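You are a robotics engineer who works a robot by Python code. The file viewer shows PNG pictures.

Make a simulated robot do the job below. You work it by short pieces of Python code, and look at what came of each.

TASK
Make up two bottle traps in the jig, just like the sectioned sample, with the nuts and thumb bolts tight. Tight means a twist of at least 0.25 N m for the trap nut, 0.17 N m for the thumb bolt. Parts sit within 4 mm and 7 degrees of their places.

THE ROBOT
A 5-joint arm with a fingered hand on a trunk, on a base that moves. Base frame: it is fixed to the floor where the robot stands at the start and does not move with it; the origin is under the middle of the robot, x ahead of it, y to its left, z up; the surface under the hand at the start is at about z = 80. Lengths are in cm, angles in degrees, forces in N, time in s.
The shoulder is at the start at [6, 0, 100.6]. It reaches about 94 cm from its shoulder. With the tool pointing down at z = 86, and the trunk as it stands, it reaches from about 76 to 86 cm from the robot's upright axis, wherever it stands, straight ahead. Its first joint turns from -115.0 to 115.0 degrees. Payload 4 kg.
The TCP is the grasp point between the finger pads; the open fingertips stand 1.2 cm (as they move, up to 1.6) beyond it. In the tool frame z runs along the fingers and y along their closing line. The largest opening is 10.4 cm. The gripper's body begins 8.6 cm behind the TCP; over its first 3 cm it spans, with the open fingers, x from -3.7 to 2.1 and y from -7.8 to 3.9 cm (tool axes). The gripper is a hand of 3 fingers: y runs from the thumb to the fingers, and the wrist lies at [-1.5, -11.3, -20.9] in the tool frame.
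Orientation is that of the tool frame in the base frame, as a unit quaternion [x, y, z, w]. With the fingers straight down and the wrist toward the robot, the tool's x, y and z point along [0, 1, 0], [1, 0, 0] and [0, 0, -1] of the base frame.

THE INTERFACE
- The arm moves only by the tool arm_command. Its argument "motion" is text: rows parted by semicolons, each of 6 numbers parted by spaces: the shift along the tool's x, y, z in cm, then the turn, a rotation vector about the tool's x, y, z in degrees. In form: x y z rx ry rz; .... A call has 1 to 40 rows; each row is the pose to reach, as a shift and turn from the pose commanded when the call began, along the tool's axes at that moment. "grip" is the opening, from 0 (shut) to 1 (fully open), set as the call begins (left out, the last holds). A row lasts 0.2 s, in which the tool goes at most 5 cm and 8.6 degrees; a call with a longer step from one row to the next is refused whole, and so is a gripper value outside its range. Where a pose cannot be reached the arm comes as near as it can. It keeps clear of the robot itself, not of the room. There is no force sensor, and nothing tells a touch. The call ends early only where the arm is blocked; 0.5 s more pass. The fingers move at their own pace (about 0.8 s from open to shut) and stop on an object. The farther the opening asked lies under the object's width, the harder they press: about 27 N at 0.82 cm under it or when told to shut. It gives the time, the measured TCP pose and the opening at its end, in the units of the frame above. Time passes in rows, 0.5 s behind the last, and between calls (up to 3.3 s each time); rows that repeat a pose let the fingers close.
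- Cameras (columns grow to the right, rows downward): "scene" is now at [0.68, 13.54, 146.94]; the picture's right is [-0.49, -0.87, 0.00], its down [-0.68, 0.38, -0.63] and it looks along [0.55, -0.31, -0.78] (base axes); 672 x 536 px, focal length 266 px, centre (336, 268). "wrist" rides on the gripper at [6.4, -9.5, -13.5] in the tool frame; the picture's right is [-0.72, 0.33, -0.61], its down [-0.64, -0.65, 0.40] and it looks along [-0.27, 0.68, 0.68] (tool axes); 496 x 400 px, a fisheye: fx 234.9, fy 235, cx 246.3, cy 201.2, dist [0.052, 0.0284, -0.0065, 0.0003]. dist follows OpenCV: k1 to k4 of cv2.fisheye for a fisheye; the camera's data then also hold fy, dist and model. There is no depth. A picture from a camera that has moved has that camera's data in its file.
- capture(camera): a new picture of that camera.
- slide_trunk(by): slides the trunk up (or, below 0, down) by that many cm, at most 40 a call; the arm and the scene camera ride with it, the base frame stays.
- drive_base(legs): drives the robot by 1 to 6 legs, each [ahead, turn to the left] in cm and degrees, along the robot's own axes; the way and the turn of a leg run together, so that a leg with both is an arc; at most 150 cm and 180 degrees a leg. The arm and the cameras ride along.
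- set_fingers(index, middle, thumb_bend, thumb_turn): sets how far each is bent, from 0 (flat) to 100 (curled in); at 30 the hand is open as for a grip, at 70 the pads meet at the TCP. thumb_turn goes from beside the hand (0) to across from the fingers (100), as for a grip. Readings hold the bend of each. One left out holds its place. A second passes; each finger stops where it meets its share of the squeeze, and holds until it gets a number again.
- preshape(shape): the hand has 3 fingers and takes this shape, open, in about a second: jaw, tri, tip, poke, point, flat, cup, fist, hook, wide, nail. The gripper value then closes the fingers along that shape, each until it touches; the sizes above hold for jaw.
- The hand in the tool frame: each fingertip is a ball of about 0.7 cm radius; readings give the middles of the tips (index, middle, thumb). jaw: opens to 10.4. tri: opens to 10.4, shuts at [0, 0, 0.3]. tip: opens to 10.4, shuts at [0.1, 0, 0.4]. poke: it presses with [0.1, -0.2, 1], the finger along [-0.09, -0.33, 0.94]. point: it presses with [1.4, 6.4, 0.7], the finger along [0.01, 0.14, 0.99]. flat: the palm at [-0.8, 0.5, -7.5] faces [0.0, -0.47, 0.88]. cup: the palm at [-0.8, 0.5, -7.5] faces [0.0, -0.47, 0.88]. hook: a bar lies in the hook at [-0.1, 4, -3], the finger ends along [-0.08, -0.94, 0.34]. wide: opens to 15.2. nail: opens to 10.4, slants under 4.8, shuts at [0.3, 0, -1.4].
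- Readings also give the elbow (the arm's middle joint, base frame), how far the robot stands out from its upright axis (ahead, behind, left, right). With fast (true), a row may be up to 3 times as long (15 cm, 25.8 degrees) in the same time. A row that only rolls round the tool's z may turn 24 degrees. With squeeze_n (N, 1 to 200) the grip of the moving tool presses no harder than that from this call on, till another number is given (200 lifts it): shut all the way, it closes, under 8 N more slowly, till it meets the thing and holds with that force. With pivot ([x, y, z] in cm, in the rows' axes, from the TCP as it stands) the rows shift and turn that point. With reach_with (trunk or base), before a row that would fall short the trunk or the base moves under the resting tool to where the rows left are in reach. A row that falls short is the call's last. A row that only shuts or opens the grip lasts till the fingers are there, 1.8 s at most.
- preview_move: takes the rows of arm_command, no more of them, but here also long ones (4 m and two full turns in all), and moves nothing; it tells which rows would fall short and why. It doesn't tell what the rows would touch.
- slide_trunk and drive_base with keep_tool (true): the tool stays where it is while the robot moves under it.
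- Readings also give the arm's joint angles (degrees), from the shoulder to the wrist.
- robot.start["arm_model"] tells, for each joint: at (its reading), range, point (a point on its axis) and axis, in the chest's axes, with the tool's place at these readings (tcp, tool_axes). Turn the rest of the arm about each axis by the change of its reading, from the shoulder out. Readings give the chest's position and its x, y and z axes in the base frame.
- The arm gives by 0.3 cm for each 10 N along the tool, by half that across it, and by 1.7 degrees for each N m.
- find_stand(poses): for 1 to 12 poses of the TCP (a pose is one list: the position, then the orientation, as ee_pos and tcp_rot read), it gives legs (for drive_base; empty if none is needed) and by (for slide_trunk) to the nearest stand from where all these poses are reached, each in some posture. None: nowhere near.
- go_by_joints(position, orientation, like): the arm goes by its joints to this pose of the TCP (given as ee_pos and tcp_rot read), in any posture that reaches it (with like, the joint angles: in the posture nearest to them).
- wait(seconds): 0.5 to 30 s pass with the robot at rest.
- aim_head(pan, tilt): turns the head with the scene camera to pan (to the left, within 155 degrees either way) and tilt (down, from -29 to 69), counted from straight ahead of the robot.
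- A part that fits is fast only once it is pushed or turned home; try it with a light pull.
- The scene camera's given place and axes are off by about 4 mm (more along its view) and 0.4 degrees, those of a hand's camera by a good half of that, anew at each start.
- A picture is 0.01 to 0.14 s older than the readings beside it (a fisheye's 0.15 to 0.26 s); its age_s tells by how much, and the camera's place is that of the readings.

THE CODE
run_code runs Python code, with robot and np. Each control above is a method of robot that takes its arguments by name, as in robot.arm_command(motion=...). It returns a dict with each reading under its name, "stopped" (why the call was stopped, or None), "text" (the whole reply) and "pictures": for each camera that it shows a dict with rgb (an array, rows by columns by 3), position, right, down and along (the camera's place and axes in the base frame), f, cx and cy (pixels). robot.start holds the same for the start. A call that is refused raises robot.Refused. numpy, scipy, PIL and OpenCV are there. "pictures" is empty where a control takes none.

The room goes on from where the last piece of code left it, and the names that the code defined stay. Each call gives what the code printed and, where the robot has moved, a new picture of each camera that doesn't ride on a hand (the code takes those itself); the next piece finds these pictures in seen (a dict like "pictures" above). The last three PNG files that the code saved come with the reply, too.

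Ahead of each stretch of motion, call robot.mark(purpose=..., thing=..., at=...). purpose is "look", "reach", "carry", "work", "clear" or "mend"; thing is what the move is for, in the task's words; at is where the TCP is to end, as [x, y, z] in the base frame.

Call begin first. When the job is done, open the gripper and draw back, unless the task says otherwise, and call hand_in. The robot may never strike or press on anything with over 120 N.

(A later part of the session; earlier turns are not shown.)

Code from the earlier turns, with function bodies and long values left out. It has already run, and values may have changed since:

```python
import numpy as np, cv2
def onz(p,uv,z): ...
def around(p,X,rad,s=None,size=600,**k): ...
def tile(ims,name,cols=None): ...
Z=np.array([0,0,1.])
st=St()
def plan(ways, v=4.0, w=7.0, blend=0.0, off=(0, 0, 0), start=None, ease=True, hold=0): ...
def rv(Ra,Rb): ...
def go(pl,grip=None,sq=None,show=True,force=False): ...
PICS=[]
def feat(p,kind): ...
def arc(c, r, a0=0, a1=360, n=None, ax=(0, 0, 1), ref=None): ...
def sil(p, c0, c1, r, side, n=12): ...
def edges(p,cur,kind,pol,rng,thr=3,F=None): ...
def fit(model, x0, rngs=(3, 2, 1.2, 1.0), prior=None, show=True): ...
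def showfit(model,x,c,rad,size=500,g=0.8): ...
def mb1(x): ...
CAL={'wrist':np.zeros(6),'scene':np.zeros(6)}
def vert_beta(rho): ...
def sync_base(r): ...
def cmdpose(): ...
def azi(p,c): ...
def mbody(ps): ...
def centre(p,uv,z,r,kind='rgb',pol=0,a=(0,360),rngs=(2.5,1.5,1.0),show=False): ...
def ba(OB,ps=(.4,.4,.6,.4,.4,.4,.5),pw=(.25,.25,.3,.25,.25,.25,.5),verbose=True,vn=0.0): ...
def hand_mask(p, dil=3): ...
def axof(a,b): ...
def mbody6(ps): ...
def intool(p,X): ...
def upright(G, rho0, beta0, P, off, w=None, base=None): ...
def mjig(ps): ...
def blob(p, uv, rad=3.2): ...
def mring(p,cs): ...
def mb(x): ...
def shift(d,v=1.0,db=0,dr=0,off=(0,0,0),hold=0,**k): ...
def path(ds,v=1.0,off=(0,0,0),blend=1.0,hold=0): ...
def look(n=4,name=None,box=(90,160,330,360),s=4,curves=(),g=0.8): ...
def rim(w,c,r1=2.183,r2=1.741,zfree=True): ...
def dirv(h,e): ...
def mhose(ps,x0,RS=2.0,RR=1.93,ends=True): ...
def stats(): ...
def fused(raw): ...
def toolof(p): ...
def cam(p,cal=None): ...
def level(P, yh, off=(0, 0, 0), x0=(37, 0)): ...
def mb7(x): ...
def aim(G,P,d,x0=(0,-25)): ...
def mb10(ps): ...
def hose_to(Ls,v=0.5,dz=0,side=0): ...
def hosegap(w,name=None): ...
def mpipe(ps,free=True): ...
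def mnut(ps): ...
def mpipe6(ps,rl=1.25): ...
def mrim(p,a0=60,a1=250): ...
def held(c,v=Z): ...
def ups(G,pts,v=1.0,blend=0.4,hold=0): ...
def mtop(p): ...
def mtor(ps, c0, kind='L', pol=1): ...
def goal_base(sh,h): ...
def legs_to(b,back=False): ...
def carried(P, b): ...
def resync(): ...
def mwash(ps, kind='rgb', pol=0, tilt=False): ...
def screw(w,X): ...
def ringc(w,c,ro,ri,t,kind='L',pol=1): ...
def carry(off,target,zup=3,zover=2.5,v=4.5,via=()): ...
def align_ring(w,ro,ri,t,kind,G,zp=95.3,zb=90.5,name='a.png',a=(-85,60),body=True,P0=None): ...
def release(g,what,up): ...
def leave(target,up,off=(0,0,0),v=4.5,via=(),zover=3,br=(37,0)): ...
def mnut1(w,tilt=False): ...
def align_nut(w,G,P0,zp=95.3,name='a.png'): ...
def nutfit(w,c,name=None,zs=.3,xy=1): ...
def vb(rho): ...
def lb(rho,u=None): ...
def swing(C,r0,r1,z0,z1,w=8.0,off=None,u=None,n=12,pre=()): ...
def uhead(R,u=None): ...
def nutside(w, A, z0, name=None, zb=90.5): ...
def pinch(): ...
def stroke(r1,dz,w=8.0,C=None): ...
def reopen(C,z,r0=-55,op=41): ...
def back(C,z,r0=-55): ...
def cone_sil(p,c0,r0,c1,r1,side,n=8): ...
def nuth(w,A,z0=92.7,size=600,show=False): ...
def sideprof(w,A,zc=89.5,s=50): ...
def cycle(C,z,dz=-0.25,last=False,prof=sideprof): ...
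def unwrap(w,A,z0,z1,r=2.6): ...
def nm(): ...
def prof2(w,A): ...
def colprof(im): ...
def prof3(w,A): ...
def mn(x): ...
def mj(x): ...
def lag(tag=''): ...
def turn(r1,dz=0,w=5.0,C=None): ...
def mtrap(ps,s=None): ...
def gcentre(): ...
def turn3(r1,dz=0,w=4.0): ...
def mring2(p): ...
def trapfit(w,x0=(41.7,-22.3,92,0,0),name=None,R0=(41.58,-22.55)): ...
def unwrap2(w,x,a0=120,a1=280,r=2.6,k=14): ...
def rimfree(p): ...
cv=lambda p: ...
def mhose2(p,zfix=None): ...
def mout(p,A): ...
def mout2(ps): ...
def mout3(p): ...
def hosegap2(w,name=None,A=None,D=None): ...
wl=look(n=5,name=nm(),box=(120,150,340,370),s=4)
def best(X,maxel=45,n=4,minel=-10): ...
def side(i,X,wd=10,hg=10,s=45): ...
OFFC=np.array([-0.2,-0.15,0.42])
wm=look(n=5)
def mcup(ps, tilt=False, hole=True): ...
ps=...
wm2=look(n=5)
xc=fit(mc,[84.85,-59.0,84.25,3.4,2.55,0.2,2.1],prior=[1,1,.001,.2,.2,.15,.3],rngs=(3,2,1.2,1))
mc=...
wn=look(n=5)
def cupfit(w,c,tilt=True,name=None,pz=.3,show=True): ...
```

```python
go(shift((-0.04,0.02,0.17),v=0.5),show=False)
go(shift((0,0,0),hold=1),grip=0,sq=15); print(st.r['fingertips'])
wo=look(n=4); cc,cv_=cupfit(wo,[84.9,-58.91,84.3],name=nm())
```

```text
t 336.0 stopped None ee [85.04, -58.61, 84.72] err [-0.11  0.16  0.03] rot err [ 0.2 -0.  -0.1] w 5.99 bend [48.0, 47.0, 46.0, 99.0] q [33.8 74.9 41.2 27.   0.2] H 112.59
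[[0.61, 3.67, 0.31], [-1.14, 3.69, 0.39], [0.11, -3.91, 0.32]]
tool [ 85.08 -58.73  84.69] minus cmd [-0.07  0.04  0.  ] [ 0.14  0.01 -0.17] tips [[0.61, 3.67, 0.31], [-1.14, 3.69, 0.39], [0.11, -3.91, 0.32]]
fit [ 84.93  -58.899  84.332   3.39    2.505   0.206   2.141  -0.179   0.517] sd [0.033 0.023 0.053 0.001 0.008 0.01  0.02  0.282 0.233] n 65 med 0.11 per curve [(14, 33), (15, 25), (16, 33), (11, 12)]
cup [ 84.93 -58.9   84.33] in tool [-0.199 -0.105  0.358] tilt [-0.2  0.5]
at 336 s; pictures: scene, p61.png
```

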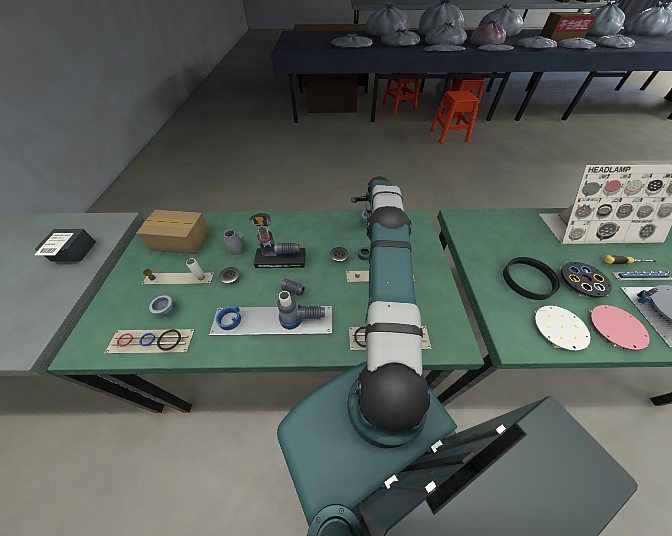

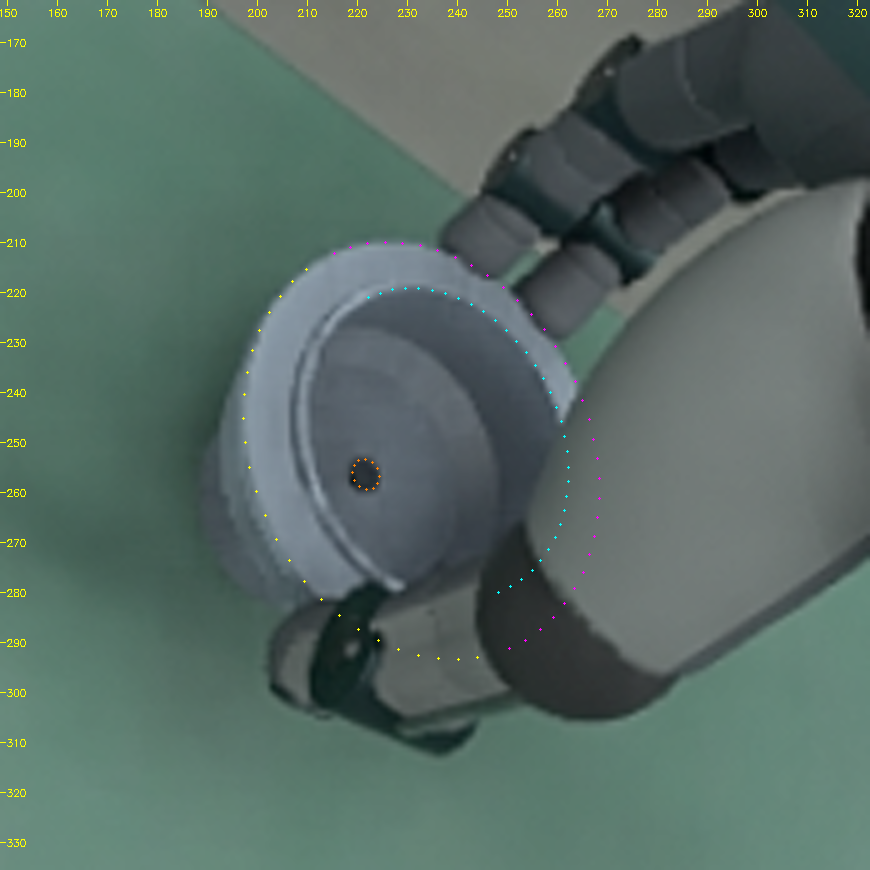

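```python
GC=intool(wo,cc)
robot.mark(purpose='carry',thing='cup (right trap)',at=[41.6,-22.4,98.6])
pl=carry(GC,[41.5,-22.58,102.8],zup=4,zover=0.6,via=[(66,-43,99)])
go(pl)
wp=look(n=5,name=nm(),box=(130,160,330,360),s=4)
Pt,Rt=toolof(wp); cc,cv_=cupfit(wp,Pt+Rt@GC)
```

```text
t 340.2 stopped None ee [41.26, -22.34, 103.1] err [-0.24  0.01 -0.06] rot err [-0.1  0.3  0.1] w 5.95 bend [48.0, 48.0, 47.0, 100.0] q [ -8.   -7.2 142.6   7.8   0.1] H 112.59
tool [ 41.36 -22.36 103.15] minus cmd [-0.14 -0.01 -0.01] [-0.08  0.3   0.02] tips [[0.61, 3.67, 0.31], [-1.17, 3.65, 0.41], [0.02, -3.88, 0.24]]
fit [ 41.377 -22.679 102.913   3.39    2.496   0.2     2.134   0.009   0.918] sd [0.042 0.007 0.054 0.001 0.008 0.011 0.024 0.299 0.306] n 60 med 0.13 per curve [(9, 33), (15, 25), (15, 33), (12, 12)]
cup [ 41.38 -22.68 102.91] in tool [-0.285 -0.134  0.239] tilt [0.  0.9]
at 340 s; pictures: scene, p62.png
```

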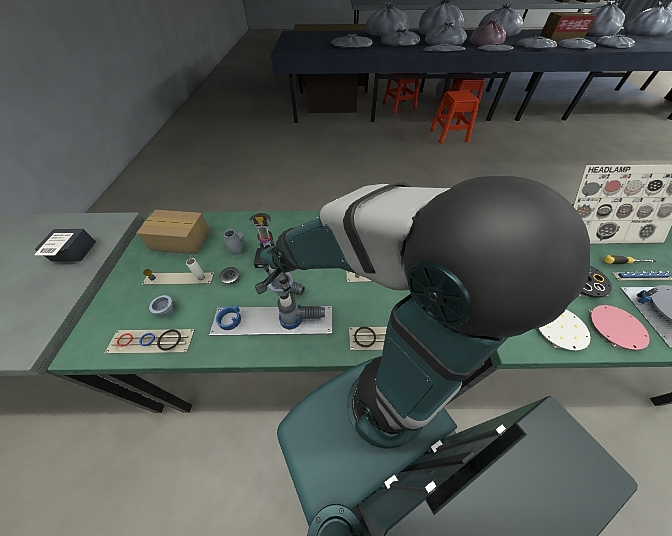

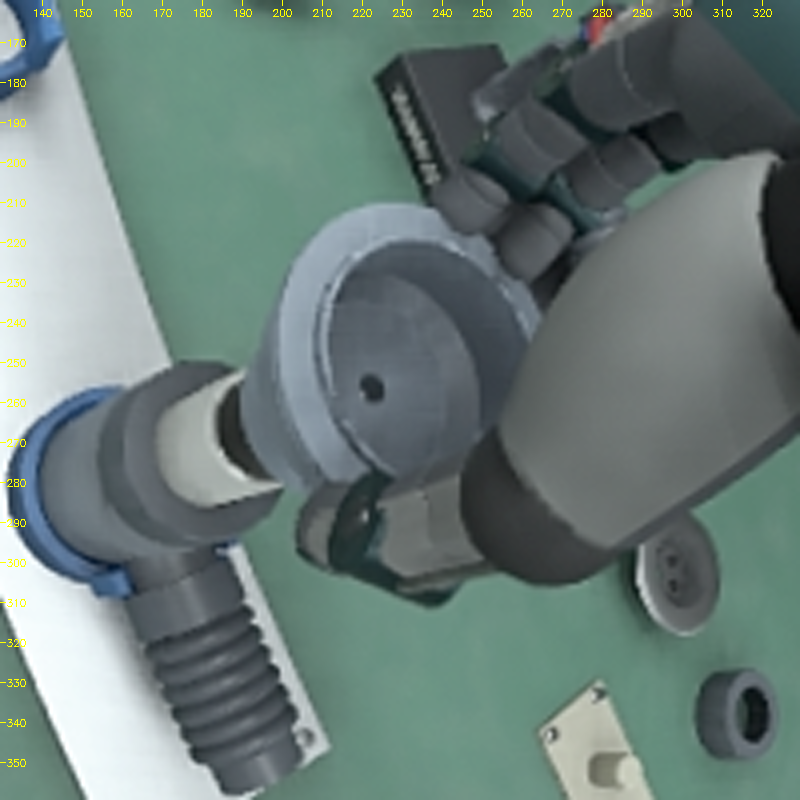

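```python
def align_cup(w,GC,P0,zp=95.3,name=None,a=75):
    Pt,Rt=toolof(w); c=Pt+Rt@GC
    mc0=mcup([w],tilt=True)
    def mc(x):
        c=np.array(x[:3]); v=axof(x[7],x[8])[:,2]; az=azi(w,c)
        return mc0(x)+[(w,arc(c-v*4.25,2.04,az+130,az+230,ax=v),'rgb',0)]
    xc=fit(mc,[*c,3.39,2.5,0.2,2.14,0,0],prior=[1,1,.03,.01,.02,.02,.03,3,3],rngs=(3,2,1.2,1)); v=axof(xc[7],xc[8])[:,2]
    def mp(y):
        az=azi(w,y); return [(w,arc([y[0],y[1],zp],1.371,az+180-a,az+180+a,n=24),'L',1),(w,sil(w,[y[0],y[1],zp-.4],[y[0],y[1],zp-2.5],1.555,1),'rgb',0),(w,sil(w,[y[0],y[1],zp-.4],[y[0],y[1],zp-2.5],1.555,-1),'rgb',0)]
    xp=fit(mp,list(P0[:2]),prior=[1,1],rngs=(5,3,2,1.2,1))
    mn=lambda y:[(w,arc([y[0],y[1],91.96],2.603,azi(w,y)+60,azi(w,y)+300),'rgb',0),(w,arc([y[0],y[1],91.96],1.6,azi(w,y)+120,azi(w,y)+240),'L',-1)]
    xn=fit(mn,list(P0[:2]),prior=[1,1],rngs=(4,3,2,1.2,1))
    bot=xc[:3]-v*4.25
    print('cup top',xc[:3].round(2),'bottom',bot.round(2),'in tool',intool(w,xc[:3]),'tilt',xc[7:].round(1),'pipe',xp.round(2),'nut',xn.round(2),'pipe-bottom',(xp-bot[:2]).round(2))
    if name: around(w,[xp[0],xp[1],zp+2.5],7.5,size=900,name=name,curves=[k[1][0] for k in mc(xc)+mp(xp)+mn(xn)],g=0.8)
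    return bot,v,xp,xn
bot,v,xp,xn=align_cup(wp,GC*0.7+0.3*intool(wp,cc),[41.6,-22.6],name=nm())
```

```text
fit [ 41.32  -22.686 102.979   3.389   2.501   0.199   2.109   0.214   1.373] sd [0.022 0.007 0.032 0.006 0.008 0.011 0.018 0.215 0.141] n 73 med 0.13 per curve [(10, 33), (15, 25), (15, 33), (12, 12), (12, 16)]
fit [ 41.553 -22.584] sd [0.009 0.008] n 45 med 0.16 per curve [(24, 24), (7, 12), (12, 12)]
fit [ 41.416 -22.54 ] sd [0.017 0.022] n 60 med 0.31 per curve [(38, 40), (20, 20)]
cup top [ 41.32 -22.69 102.98] bottom [ 41.22 -22.67  98.73] in tool [-0.264 -0.188  0.174] tilt [0.2 1.4] pipe [ 41.55 -22.58] nut [ 41.42 -22.54] pipe-bottom [0.33 0.09]
at 340 s; pictures: p63.png
```

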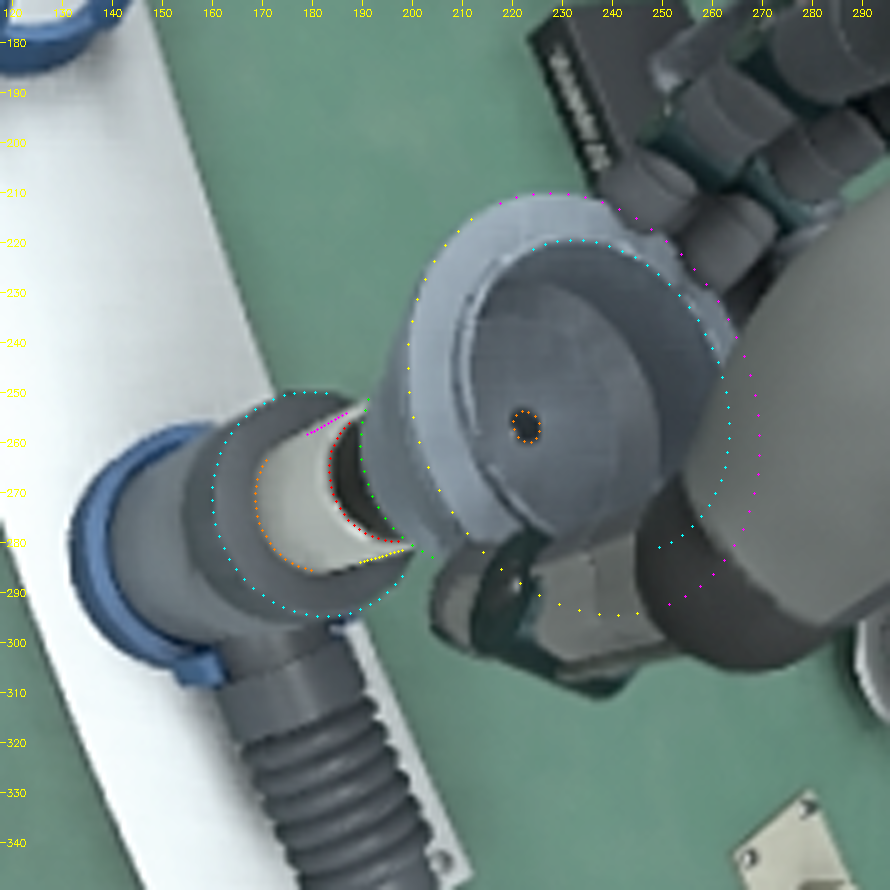

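```python
Pt,Rt=toolof(wp)
botc=np.array([41.31,-22.68,98.62]); vv=np.array([0.016,-0.002,1.0]); vv/=np.linalg.norm(vv)
G=dict(c=Rt.T@(botc-Pt),v=Rt.T@vv)
corr=(st.P-Pt)*0.6   # part of the reading error is real
tgt=np.array([41.54,-22.58,0])+[corr[0],corr[1],0]; print(G,tgt)
go(ups(G,[(tgt[0],tgt[1],96.8,2.0),(tgt[0],tgt[1],95.7,1.0)]))
wq=look(n=5)
GC2=G['c']+G['v']*4.25
bot,v,xp,xn=align_cup(wq,GC2,[41.55,-22.58],name=nm(),a=20)
```

```text
{'c': array([-0.26 , -0.171,  4.533]), 'v': array([-0.008,  0.008, -1.   ])} [ 41.622 -22.574   0.   ]
t 341.4 stopped None ee [41.51, -22.17, 100.42] err [-0.09  0.08  0.19] rot err [-0.   0.1  0. ] w 5.93 bend [48.0, 48.0, 47.0, 100.0] q [ -8.2  -2.9 144.6   0.9  -0.8] H 112.59
tool [ 41.45 -22.22 100.35] minus cmd [-0.15  0.03  0.12] [-0.03  0.09  0.11] tips [[0.61, 3.67, 0.31], [-1.17, 3.65, 0.41], [0.02, -3.88, 0.24]]
fit [ 41.466 -22.538 100.09    3.391   2.505   0.222   2.143   0.317   0.649] sd [0.019 0.007 0.029 0.006 0.01  0.02  0.018 0.222 0.14 ] n 73 med 0.13 per curve [(10, 33), (15, 25), (14, 33), (12, 12), (13, 16)]
fit [ 41.045 -22.54 ] sd [0.007 0.013] n 41 med 0.18 per curve [(24, 24), (11, 12), (4, 12)]
fit [ 41.452 -22.625] sd [0.009 0.011] n 50 med 0.19 per curve [(28, 40), (20, 20)]
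cup top [ 41.47 -22.54 100.09] bottom [ 41.42 -22.51  95.84] in tool [-0.284 -0.141  0.26 ] tilt [0.3 0.6] pipe [ 41.04 -22.54] nut [ 41.45 -22.63] pipe-bottom [-0.37 -0.03]
at 341 s; pictures: scene, p64.png
```

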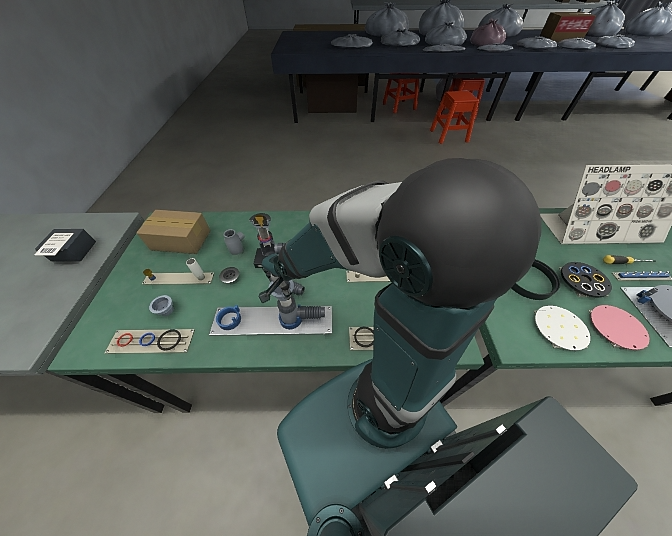

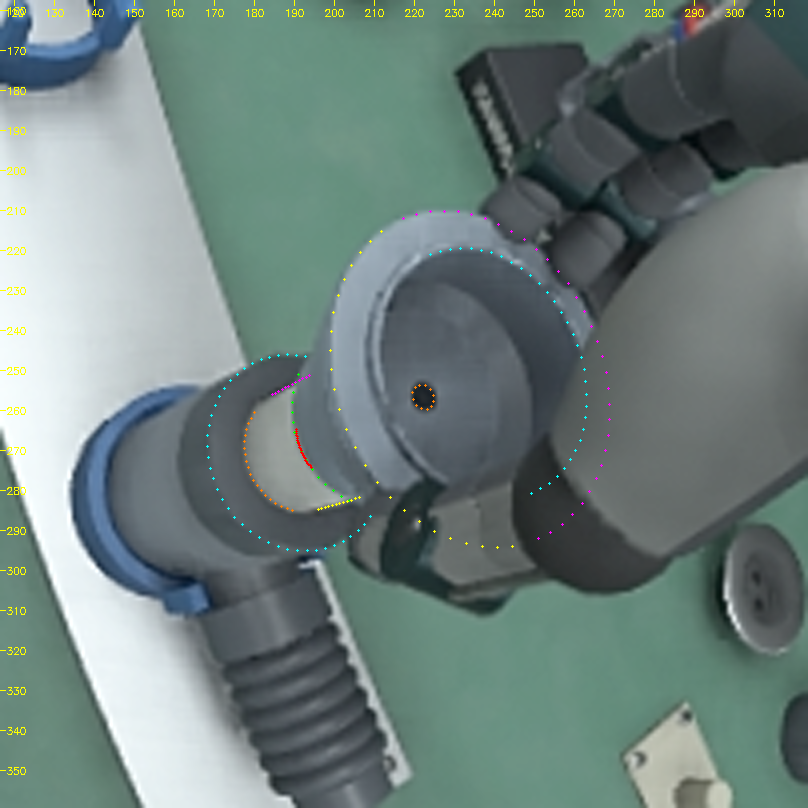

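```python
go(path([(0.07,-0.14,-0.2,0.6),(0.07,-0.14,-1.15,0.5)],blend=0.1)); lag()
wr=look(n=4); cc,cv_=cupfit(wr,st.P+st.R@GC2,name=nm())
```

```text
t 342.7 stopped None ee [41.66, -22.35, 99.11] err [-0.01  0.04  0.03] rot err [-0.1 -0.1  0.2] w 5.93 bend [48.0, 48.0, 47.0, 100.0] q [ -7.9  -0.8 145.3  -1.9  -1. ] H 112.59
 dq [-0.05 -0.23  0.4  -0.11 -0.25] dP [-0.01  0.04  0.03] tips [0.61, 3.67, 0.31] [0.02, -3.88, 0.24] w 5.93
tool [ 41.6  -22.42  99.08] minus cmd [-0.07 -0.03 -0.  ] [-0.17 -0.02  0.27] tips [[0.61, 3.67, 0.31], [-1.17, 3.65, 0.41], [0.02, -3.88, 0.24]]
fit [ 41.577 -22.744  98.908   3.39    2.49    0.191   2.124   0.415   0.355] sd [0.056 0.009 0.07  0.001 0.009 0.014 0.029 0.349 0.365] n 61 med 0.14 per curve [(10, 33), (15, 25), (15, 33), (12, 12)]
cup [ 41.58 -22.74  98.91] in tool [-0.27  -0.18   0.176] tilt [0.4 0.4]
at 343 s; pictures: scene, p65.png
```

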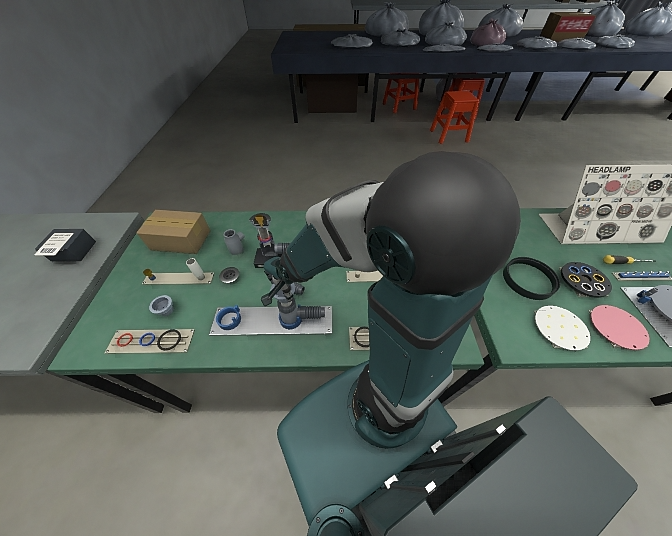

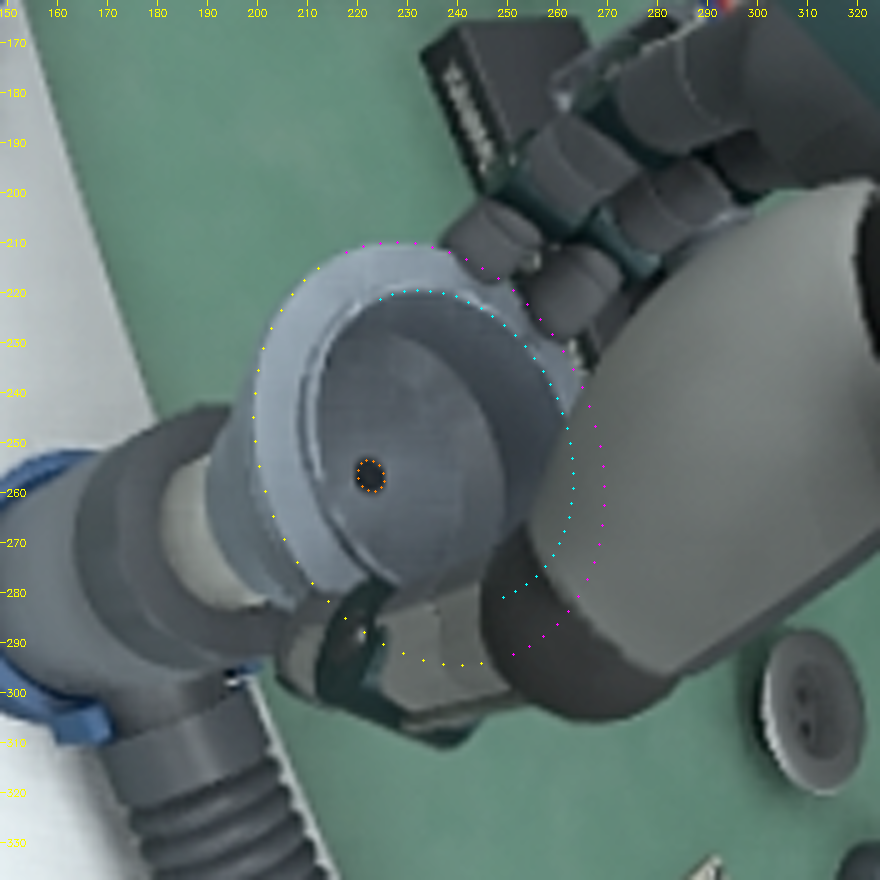

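```python
robot.mark(purpose='work',thing='cup (press onto the right pipe)',at=[41.65,-22.4,98.25])
go(shift((0,0,-0.8),v=0.3),grip=0,sq=24); lag()
def cupnut(w,name=None,P0=(41.55,-22.6)):
    Pt,Rt=toolof(w); c=Pt+Rt@GC2
    mc0=mcup([w],tilt=True)
    def mc(x):
        c=np.array(x[:3]); v=axof(x[7],x[8])[:,2]; az=azi(w,c)
        return mc0(x)+[(w,arc(c-v*4.25,2.04,az+130,az+230,ax=v),'rgb',0)]
    xc=fit(mc,[*c,3.39,2.5,0.2,2.14,0,0],prior=[1,1,.3,.002,.01,.01,.02,3,3],rngs=(4,3,2,1.2,1),show=False)
    mn=lambda y:[(w,arc([y[0],y[1],y[2]],2.603,azi(w,y)+70,azi(w,y)+290),'rgb',0),(w,arc([y[0],y[1],y[2]],1.6,azi(w,y)+120,azi(w,y)+240),'L',-1),(w,arc([y[0],y[1],y[2]-2.33],2.603,azi(w,y)+120,azi(w,y)+240),'L',1)]
    xn=fit(mn,[*P0,91.96],prior=[1,1,.01],rngs=(4,3,2,1.2,1),show=False)
    # height of the cup if it is on the nut's axis
    d=xc[:3]-w['position']; t=((xn[:2]-w['position'][:2])@d[:2])/(d[:2]@d[:2]); 
    print('cup',xc[:3].round(2),'in tool',intool(w,xc[:3]),'tilt',xc[7:].round(1),'nut',xn.round(2),'z if coaxial %.2f'%(w['position'][2]+t*d[2]))
    if name: around(w,[xn[0],xn[1],95.5],7,size=900,name=name,curves=[k[1][0] for k in mc(xc)+mn(xn)],g=0.8)
cupnut(wr)
ws=look(n=4); cupnut(ws,nm())
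```

```text
t 343.8 stopped None ee [41.67, -22.42, 98.66] err [ 0.   -0.03  0.38] rot err [-0.1 -0.1  0.2] w 5.54 bend [49.0, 48.0, 51.0, 99.0] q [ -7.8   0.1 145.3  -2.9  -1. ] H 112.68
 dq [ 0.05 -0.87  0.    0.82 -0.25] dP [ 0.   -0.03  0.38] tips [0.58, 3.45, 0.42] [0.09, -3.92, 0.36] w 5.54
cup [ 41.56 -22.75  98.92] in tool [-0.264 -0.197  0.161] tilt [0.6 0.6] nut [ 41.47 -22.7   91.96] z if coaxial 99.04
tool [ 41.68 -22.39  98.7 ] minus cmd [ 0.02 -0.    0.42] [-0.13 -0.12  0.21] tips [[0.58, 3.45, 0.42], [-1.06, 3.52, 0.34], [0.09, -3.92, 0.36]]
cup [ 41.61 -22.69  98.66] in tool [-0.224 -0.213  0.042] tilt [1.1 0.7] nut [ 41.61 -22.61  91.96] z if coaxial 98.67
at 344 s; pictures: scene, p66.png
```

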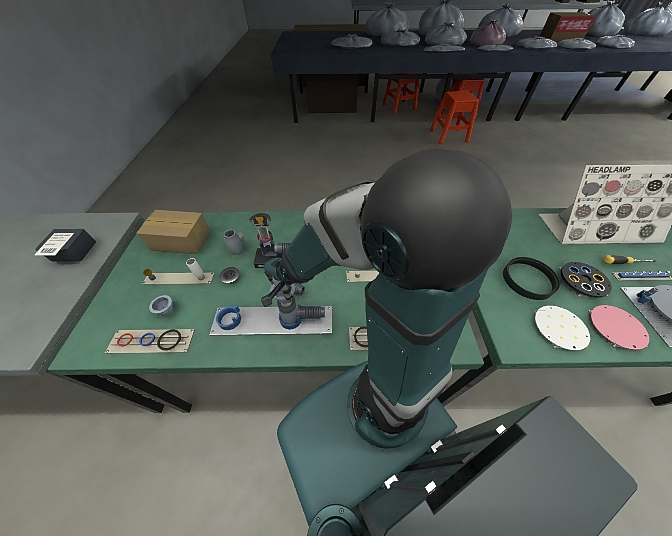

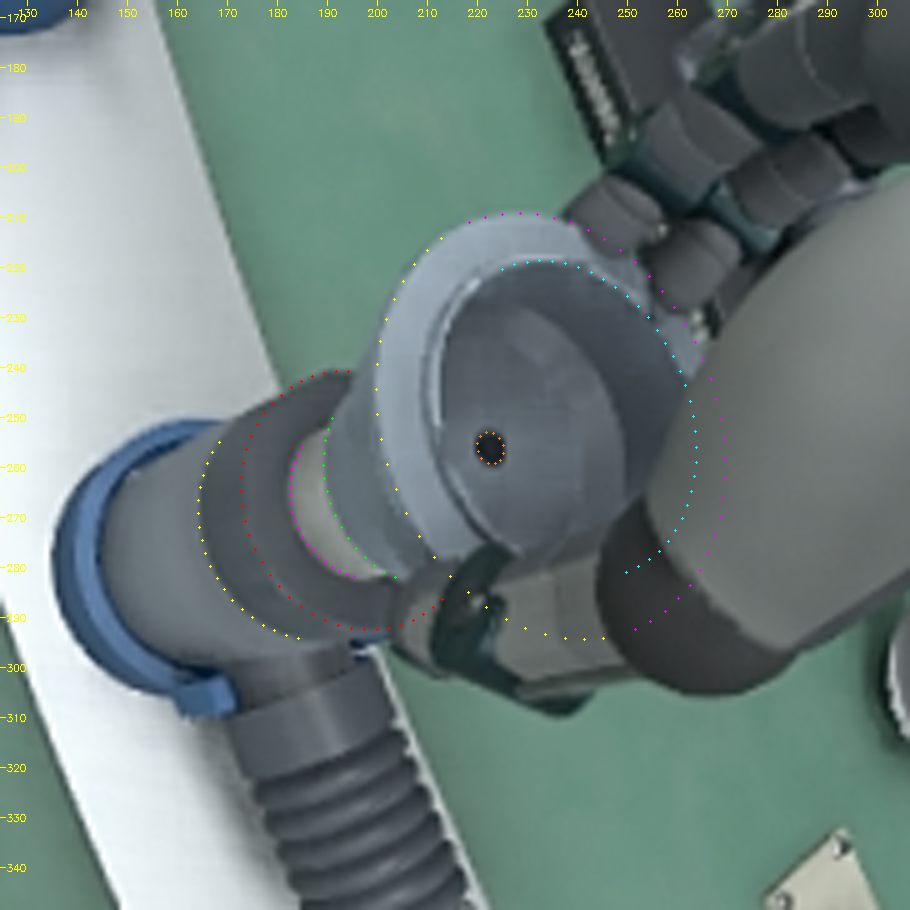

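```python
go(shift((0,0,-0.4),v=0.2),grip=0,sq=32); lag()
wt=look(n=4); cupnut(wt,nm())
```

```text
t 345.2 stopped None ee [41.55, -22.33, 97.89] err [-0.12  0.06  0.01] rot err [-0.1 -0.1  0.2] w 4.5 bend [54.0, 51.0, 55.0, 100.0] q [ -7.9   1.4 145.9  -4.8  -1. ] H 112.68
 dq [-0.05 -0.28  0.44 -0.2  -0.25] dP [-0.12  0.06  0.01] tips [0.64, 2.77, 0.36] [-0.06, -3.1, 0.32] w 4.5
tool [ 41.54 -22.42  97.87] minus cmd [-0.13 -0.03 -0.02] [-0.11 -0.11  0.25] tips [[0.64, 2.77, 0.36], [-1.12, 3.25, 0.29], [-0.06, -3.1, 0.32]]
cup [ 41.46 -22.78  97.75] in tool [-0.27  -0.246  0.113] tilt [-3.1  0.9] nut [ 41.76 -23.05  91.96] z if coaxial 97.36
at 345 s; pictures: scene, p67.png
```

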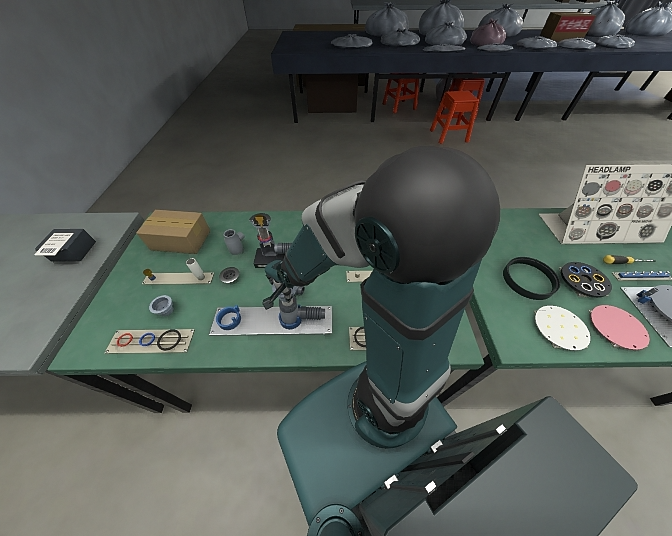

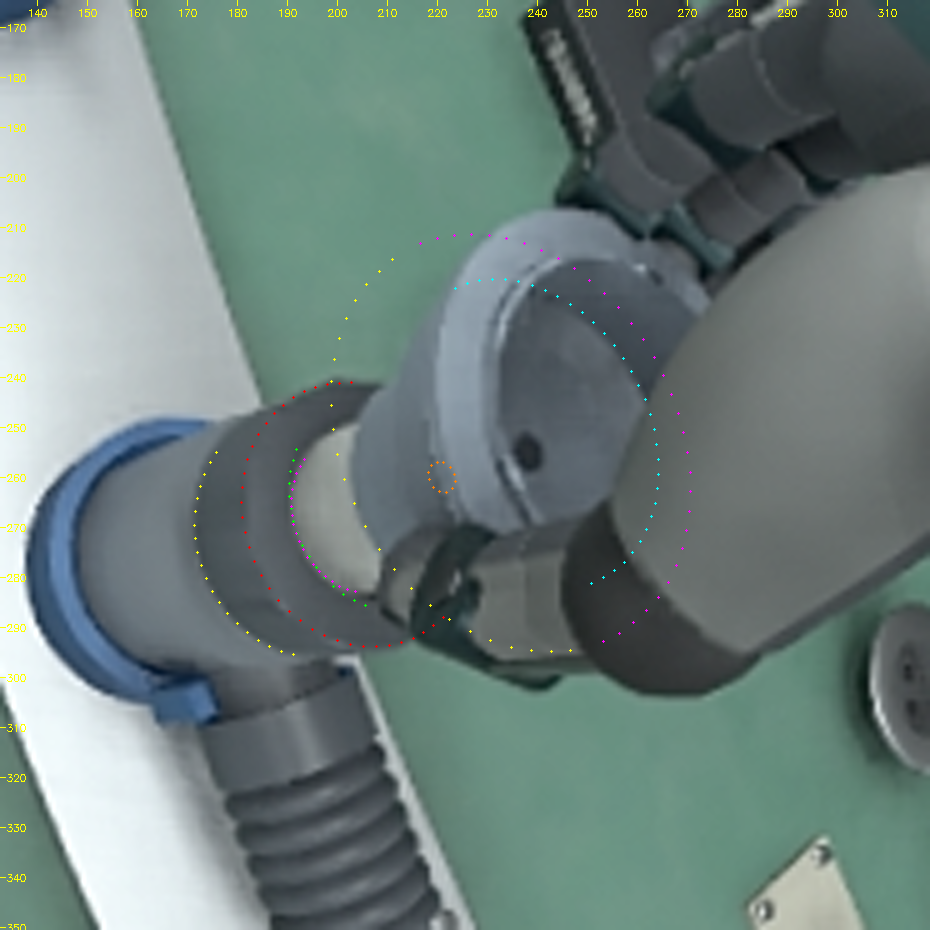

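```python
wt=look(n=4)
mc0=mcup([wt],tilt=True)
def mcf(w):
    mc0=mcup([w],tilt=True)
    def mc(x):
        c=np.array(x[:3]); v=axof(x[7],x[8])[:,2]; az=azi(w,c)
        return mc0(x)+[(w,arc(c-v*4.25,2.04,az+130,az+230,ax=v),'rgb',0)]
    return mc
# start from hand-picked points: bolt hole, socket edge
best_=None
for z0 in (98.3,98.8,99.3):
    h=onz(wt,(238,255),z0-2.14)[0]
    for ax in ((0,0),(4,3),(8,6),(8,0),(0,6)):
        v=axof(*ax)[:,2]; c=h+v*2.14
        xc=fit(mcf(wt),[*c,3.39,2.5,0.2,2.14,*ax],prior=[1,1,.5,.002,.01,.01,.02,6,6],rngs=(5,3,2,1.2,1))
around(wt,[42,-23,96],7.5,size=900,name=nm(),curves=[k[1][0] for k in mcf(wt)(xc)],g=0.8)
xt=trapfit(wt,x0=(41.8,-23.05,91.96,3,1))
```

```text
tool [ 41.54 -22.42  97.87] minus cmd [-0.13 -0.03 -0.02] [-0.11 -0.11  0.25] tips [[0.64, 2.77, 0.36], [-1.12, 3.25, 0.29], [-0.06, -3.1, 0.32]]
fit [ 41.851 -23.231  99.303   3.39    2.5     0.198   2.139   2.243   2.783] sd [0.028 0.006 0.034 0.001 0.006 0.007 0.013 0.225 0.186] n 60 med 0.14 per curve [(10, 33), (13, 25), (8, 33), (11, 12), (9, 16)]
fit [ 41.854 -23.23   99.299   3.39    2.5     0.198   2.139   2.246   2.8  ] sd [0.029 0.007 0.035 0.001 0.006 0.007 0.013 0.237 0.184] n 60 med 0.14 per curve [(10, 33), (13, 25), (8, 33), (11, 12), (9, 16)]
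fit [ 41.854 -23.231  99.3     3.39    2.5     0.198   2.14    2.243   2.805] sd [0.034 0.008 0.041 0.002 0.007 0.008 0.015 0.268 0.223] n 60 med 0.17 per curve [(10, 33), (13, 25), (8, 33), (11, 12), (9, 16)]
fit [ 41.85  -23.23   99.304   3.39    2.499   0.198   2.139   2.227   2.822] sd [0.034 0.008 0.041 0.002 0.007 0.008 0.015 0.268 0.215] n 60 med 0.17 per curve [(10, 33), (13, 25), (8, 33), (11, 12), (9, 16)]
fit [ 41.849 -23.23   99.305   3.39    2.5     0.198   2.14    2.221   2.831] sd [0.034 0.008 0.041 0.002 0.007 0.008 0.015 0.276 0.214] n 60 med 0.17 per curve [(10, 33), (13, 25), (8, 33), (11, 12), (9, 16)]
fit [ 41.852 -23.23   99.302   3.39    2.5     0.198   2.139   2.214   2.8  ] sd [0.029 0.006 0.034 0.001 0.006 0.007 0.013 0.229 0.188] n 60 med 0.14 per curve [(10, 33), (13, 25), (8, 33), (11, 12), (9, 16)]
fit [ 41.859 -23.229  99.291   3.39    2.5     0.198   2.141   2.27    2.799] sd [0.026 0.006 0.031 0.001 0.005 0.006 0.012 0.206 0.168] n 60 med 0.13 per curve [(10, 33), (13, 25), (8, 33), (11, 12), (9, 16)]
fit [ 41.848 -23.231  99.306   3.39    2.5     0.198   2.14    2.206   2.821] sd [0.032 0.007 0.039 0.002 0.007 0.008 0.015 0.256 0.206] n 60 med 0.16 per curve [(10, 33), (13, 25), (8, 33), (11, 12), (9, 16)]
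fit [ 41.852 -23.23   99.302   3.39    2.5     0.198   2.14    2.224   2.813] sd [0.029 0.006 0.035 0.001 0.006 0.007 0.013 0.231 0.186] n 60 med 0.14 per curve [(10, 33), (13, 25), (8, 33), (11, 12), (9, 16)]
fit [ 41.854 -23.229  99.3     3.39    2.499   0.198   2.139   2.204   2.827] sd [0.031 0.007 0.037 0.002 0.006 0.008 0.014 0.254 0.199] n 60 med 0.15 per curve [(10, 33), (13, 25), (8, 33), (11, 12), (9, 16)]
fit [ 41.853 -23.23   99.3     3.39    2.499   0.198   2.139   2.248   2.803] sd [0.027 0.006 0.032 0.001 0.005 0.007 0.012 0.214 0.174] n 60 med 0.13 per curve [(10, 33), (13, 25), (8, 33), (11, 12), (9, 16)]
fit [ 41.845 -23.231  99.309   3.39    2.499   0.198   2.14    2.233   2.8  ] sd [0.027 0.006 0.032 0.001 0.006 0.007 0.012 0.215 0.177] n 60 med 0.14 per curve [(10, 33), (13, 25), (8, 33), (11, 12), (9, 16)]
fit [ 41.848 -23.231  99.306   3.39    2.5     0.198   2.139   2.267   2.778] sd [0.029 0.006 0.035 0.001 0.006 0.007 0.013 0.229 0.191] n 60 med 0.15 per curve [(10, 33), (13, 25), (8, 33), (11, 12), (9, 16)]
fit [ 41.85  -23.231  99.302   3.39    2.5     0.198   2.141   2.272   2.797] sd [0.031 0.007 0.038 0.002 0.006 0.008 0.015 0.252 0.205] n 60 med 0.16 per curve [(10, 33), (13, 25), (8, 33), (11, 12), (9, 16)]
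fit [ 41.847 -23.233  99.306   3.39    2.5     0.198   2.141   2.304   2.797] sd [0.03  0.007 0.036 0.001 0.006 0.007 0.014 0.245 0.2  ] n 60 med 0.15 per curve [(10, 33), (13, 25), (8, 33), (11, 12), (9, 16)]
fit [ 41.707 -23.058  92.039   3.413   0.71 ] sd [0.044 0.008 0.091 0.139 0.437] n 111 med 0.19 per curve [(21, 21), (16, 18), (23, 23), (12, 12), (11, 12), (11, 12), (12, 12), (0, 12)]
fit [ 41.764 -22.544   3.107   3.62 ] sd [0.011 0.006 0.01  0.009] n 54 med 0.09 per curve [(22, 22), (8, 9), (20, 20)]
top [ 41.71 -23.06  92.04] axis [ 0.012 -0.06   0.998] at ring [ 41.6  -22.54  83.36] ring [ 41.76 -22.54   3.11   3.62] in tool [-0.497 -0.203  6.979]
at 345 s; pictures: p68.png
```

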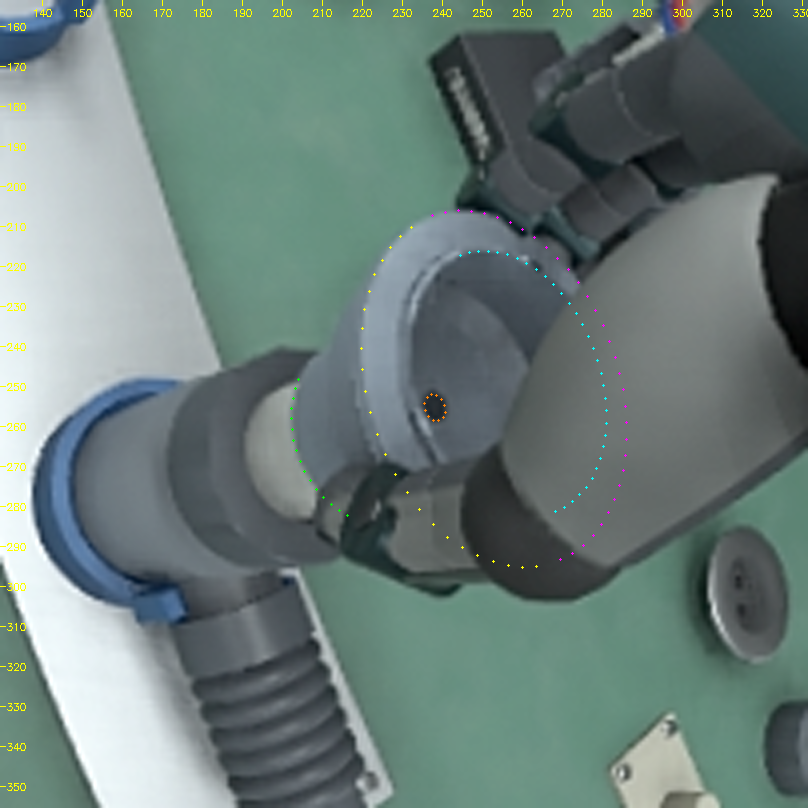

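```python
robot.mark(purpose='mend',thing='cup (slipped in the grip)',at=[41.6,-21.9,97.4])
go(path([(-0.05,0.5,-0.1,0.4),(-0.08,0.52,-0.55,0.3)],blend=0.1),show=False); lag()
wu=look(n=3)
xc=fit(mcf(wu),[41.78,-22.7,98.75,3.39,2.5,0.2,2.14,2,2.5],prior=[1,1,.5,.002,.01,.01,.02,6,6],rngs=(5,3,2,1.2,1))
xt=trapfit(wu,x0=(41.65,-22.6,91.96,0,0))
around(wu,[41.6,-22.6,96],7.5,size=900,name=nm(),curves=[k[1][0] for k in mcf(wu)(xc)],g=0.8)
```

```text
dq [ 0.08 -0.37  0.38 -0.05 -0.25] dP [-0.02 -0.09  0.15] tips [0.64, 2.77, 0.36] [-0.06, -3.1, 0.32] w 4.46
tool [ 41.57 -21.97  97.39] minus cmd [-0.01 -0.1   0.06] [-0.13 -0.1   0.16] tips [[0.64, 2.77, 0.36], [-1.12, 3.25, 0.29], [-0.06, -3.1, 0.32]]
fit [ 41.832 -22.809  98.856   3.39    2.499   0.199   2.139   1.131   2.499] sd [0.04  0.008 0.049 0.002 0.007 0.008 0.014 0.27  0.196] n 56 med 0.16 per curve [(9, 33), (13, 25), (8, 33), (10, 12), (7, 16)]
fit [ 41.571 -22.751  92.166   0.911  -0.437] sd [0.038 0.01  0.079 0.146 0.357] n 105 med 0.2 per curve [(20, 21), (15, 18), (22, 23), (12, 12), (10, 12), (11, 12), (10, 12), (0, 12)]
fit [ 41.704 -22.643   3.106   3.617] sd [0.013 0.008 0.012 0.011] n 54 med 0.1 per curve [(22, 22), (8, 9), (20, 20)]
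top [ 41.57 -22.75  92.17] axis [-0.008 -0.016  1.   ] at ring [ 41.64 -22.61  83.47] ring [ 41.7  -22.64   3.11   3.62] in tool [-0.601 -0.425  6.376]
at 346 s; pictures: scene, p69.png
```

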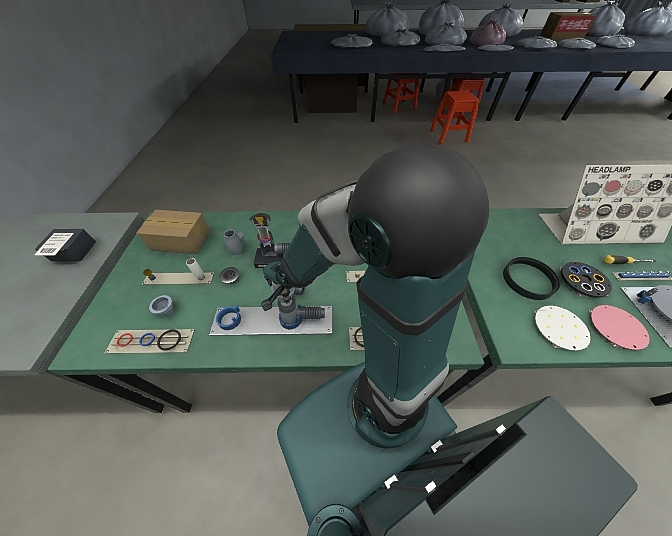

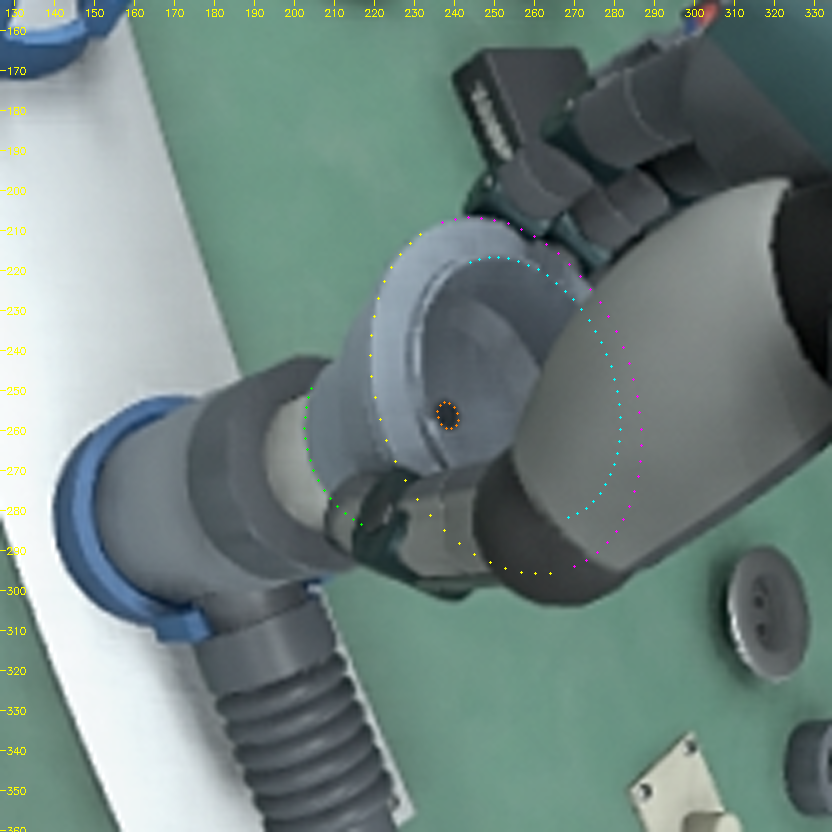

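```python
go(shift((0,0,0),hold=1),grip=0.85,show=False); print(st.r['fingertips'])
wv=look(n=3)
xc=fit(mcf(wv),[41.7,-22.7,98.65,3.39,2.5,0.2,2.14,0,1],prior=[1,1,.5,.002,.01,.01,.02,6,6],rngs=(5,3,2,1.2,1))
OFFT=np.array([-0.2,-0.05,0.38])
if min(abs(np.array(st.r['fingertips'])[:,1]))>4.3:
    go(plan([(xc[0],xc[1],100.1,37,0)],off=OFFT,v=1.5),show=False)
    go(shift((0,0,0),hold=1),grip=0.42,show=False); print(st.r['fingertips'])
    ww=look(n=4)
    xc=fit(mcf(ww),xc,prior=[1,1,.5,.002,.01,.01,.02,6,6],rngs=(5,3,2,1.2,1)); ct=intool(ww,xc[:3]); print(ct,np.linalg.norm((np.array(st.r['fingertips'])-ct)[:,:2],axis=1))
    around(ww,[41.6,-22.6,97],7.5,size=900,name=nm(),curves=[k[1][0] for k in mcf(ww)(xc)],g=0.8)
```

```text
[[0.62, 5.05, 0.38], [-1.15, 5.06, 0.4], [-0.02, -5.28, 0.35]]
tool [ 41.53 -21.92  97.38] minus cmd [-0.06 -0.05  0.05] [-0.09 -0.03  0.17] tips [[0.62, 5.05, 0.38], [-1.15, 5.06, 0.4], [-0.02, -5.28, 0.35]]
fit [ 41.454 -22.555  98.746   3.39    2.5     0.199   2.138   0.713   0.83 ] sd [0.018 0.006 0.025 0.001 0.005 0.006 0.012 0.179 0.096] n 73 med 0.13 per curve [(12, 33), (15, 25), (11, 33), (12, 12), (14, 16)]
[[0.61, 2.94, 0.43], [-1.09, 2.92, 0.31], [0.0, -2.91, 0.31]]
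tool [ 41.3  -22.41 100.49] minus cmd [-0.1  -0.06  0.01] [-0.19 -0.14  0.32] tips [[0.61, 2.94, 0.43], [-1.09, 2.92, 0.31], [0.0, -2.91, 0.31]]
fit [ 41.453 -22.562  98.701   3.39    2.504   0.201   2.138   0.498   0.851] sd [0.022 0.008 0.036 0.002 0.009 0.009 0.017 0.275 0.157] n 83 med 0.19 per curve [(13, 33), (17, 25), (18, 33), (12, 12), (14, 16)]
[-0.197  0.059  1.785] [2.992 2.997 2.976]
at 351 s; pictures: scene, p70.png
```

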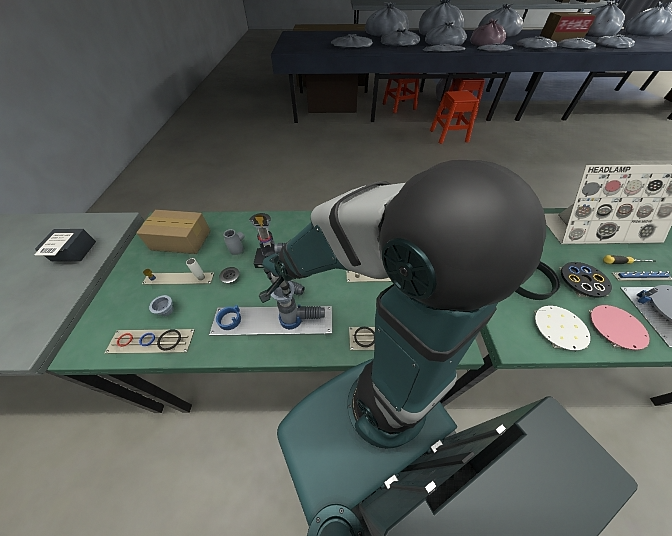

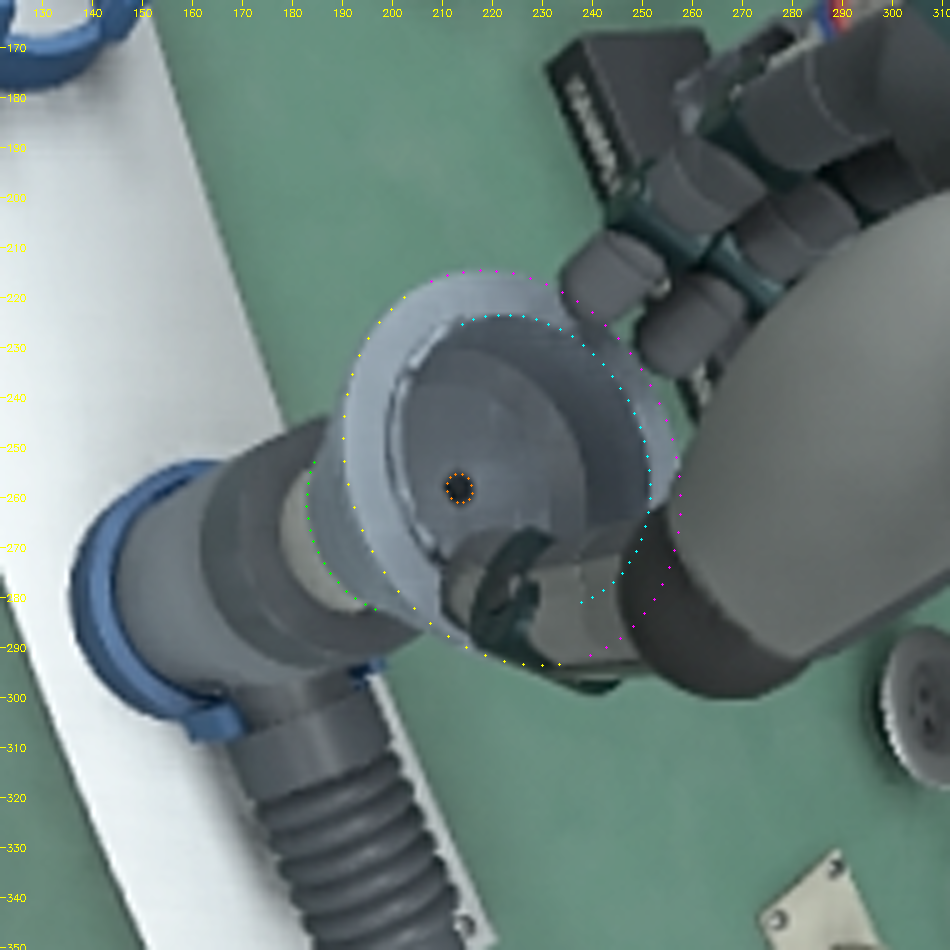

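```python
robot.mark(purpose='work',thing='cup (press onto the right pipe)',at=[41.4,-22.4,98.8])
go(path([(0.03,0,-0.7,0.7),(0.05,0,-1.65,0.3)],blend=0.1),show=False); lag(); print(st.r['fingertips'])
def cupz(w,x0,name=None):
    xc=fit(mcf(w),list(x0[:3])+[3.39,2.5,0.2,2.14,0,0],prior=[1,1,.5,.002,.01,.01,.02,6,6],rngs=(5,3,2,1.2,1),show=False); ct=intool(w,xc[:3])
    print('cup',xc[:3].round(2),'tilt',xc[7:].round(1),'in tool',ct,'r',np.linalg.norm((np.array(st.r['fingertips'])-ct)[:,:2],axis=1).round(2))
    if name: around(w,xc[:3]-Z*2,7.5,size=900,name=name,curves=[k[1][0] for k in mcf(w)(xc)],g=0.8)
    return xc
wx=look(n=3); xc=cupz(wx,[41.5,-22.56,98.4],nm())
```

```text
dq [ 0.17 -1.47 -0.03  0.8   0.  ] dP [ 0.05 -0.01  1.07] tips [0.61, 2.94, 0.43] [0.03, -3.0, 0.27] w 4.49
[[0.61, 2.94, 0.43], [-1.09, 2.6, 0.35], [0.03, -3.0, 0.27]]
tool [ 41.58 -22.39  99.79] minus cmd [ 0.13 -0.03  0.96] [ 0.32 -0.62 -0.15] tips [[0.61, 2.94, 0.43], [-1.09, 2.6, 0.35], [0.03, -3.0, 0.27]]
cup [ 41.57 -22.55  98.71] tilt [0.  0.8] in tool [-0.14  -0.098  1.079] r [3.13 2.86 2.91]
at 352 s; pictures: scene, p71.png
```

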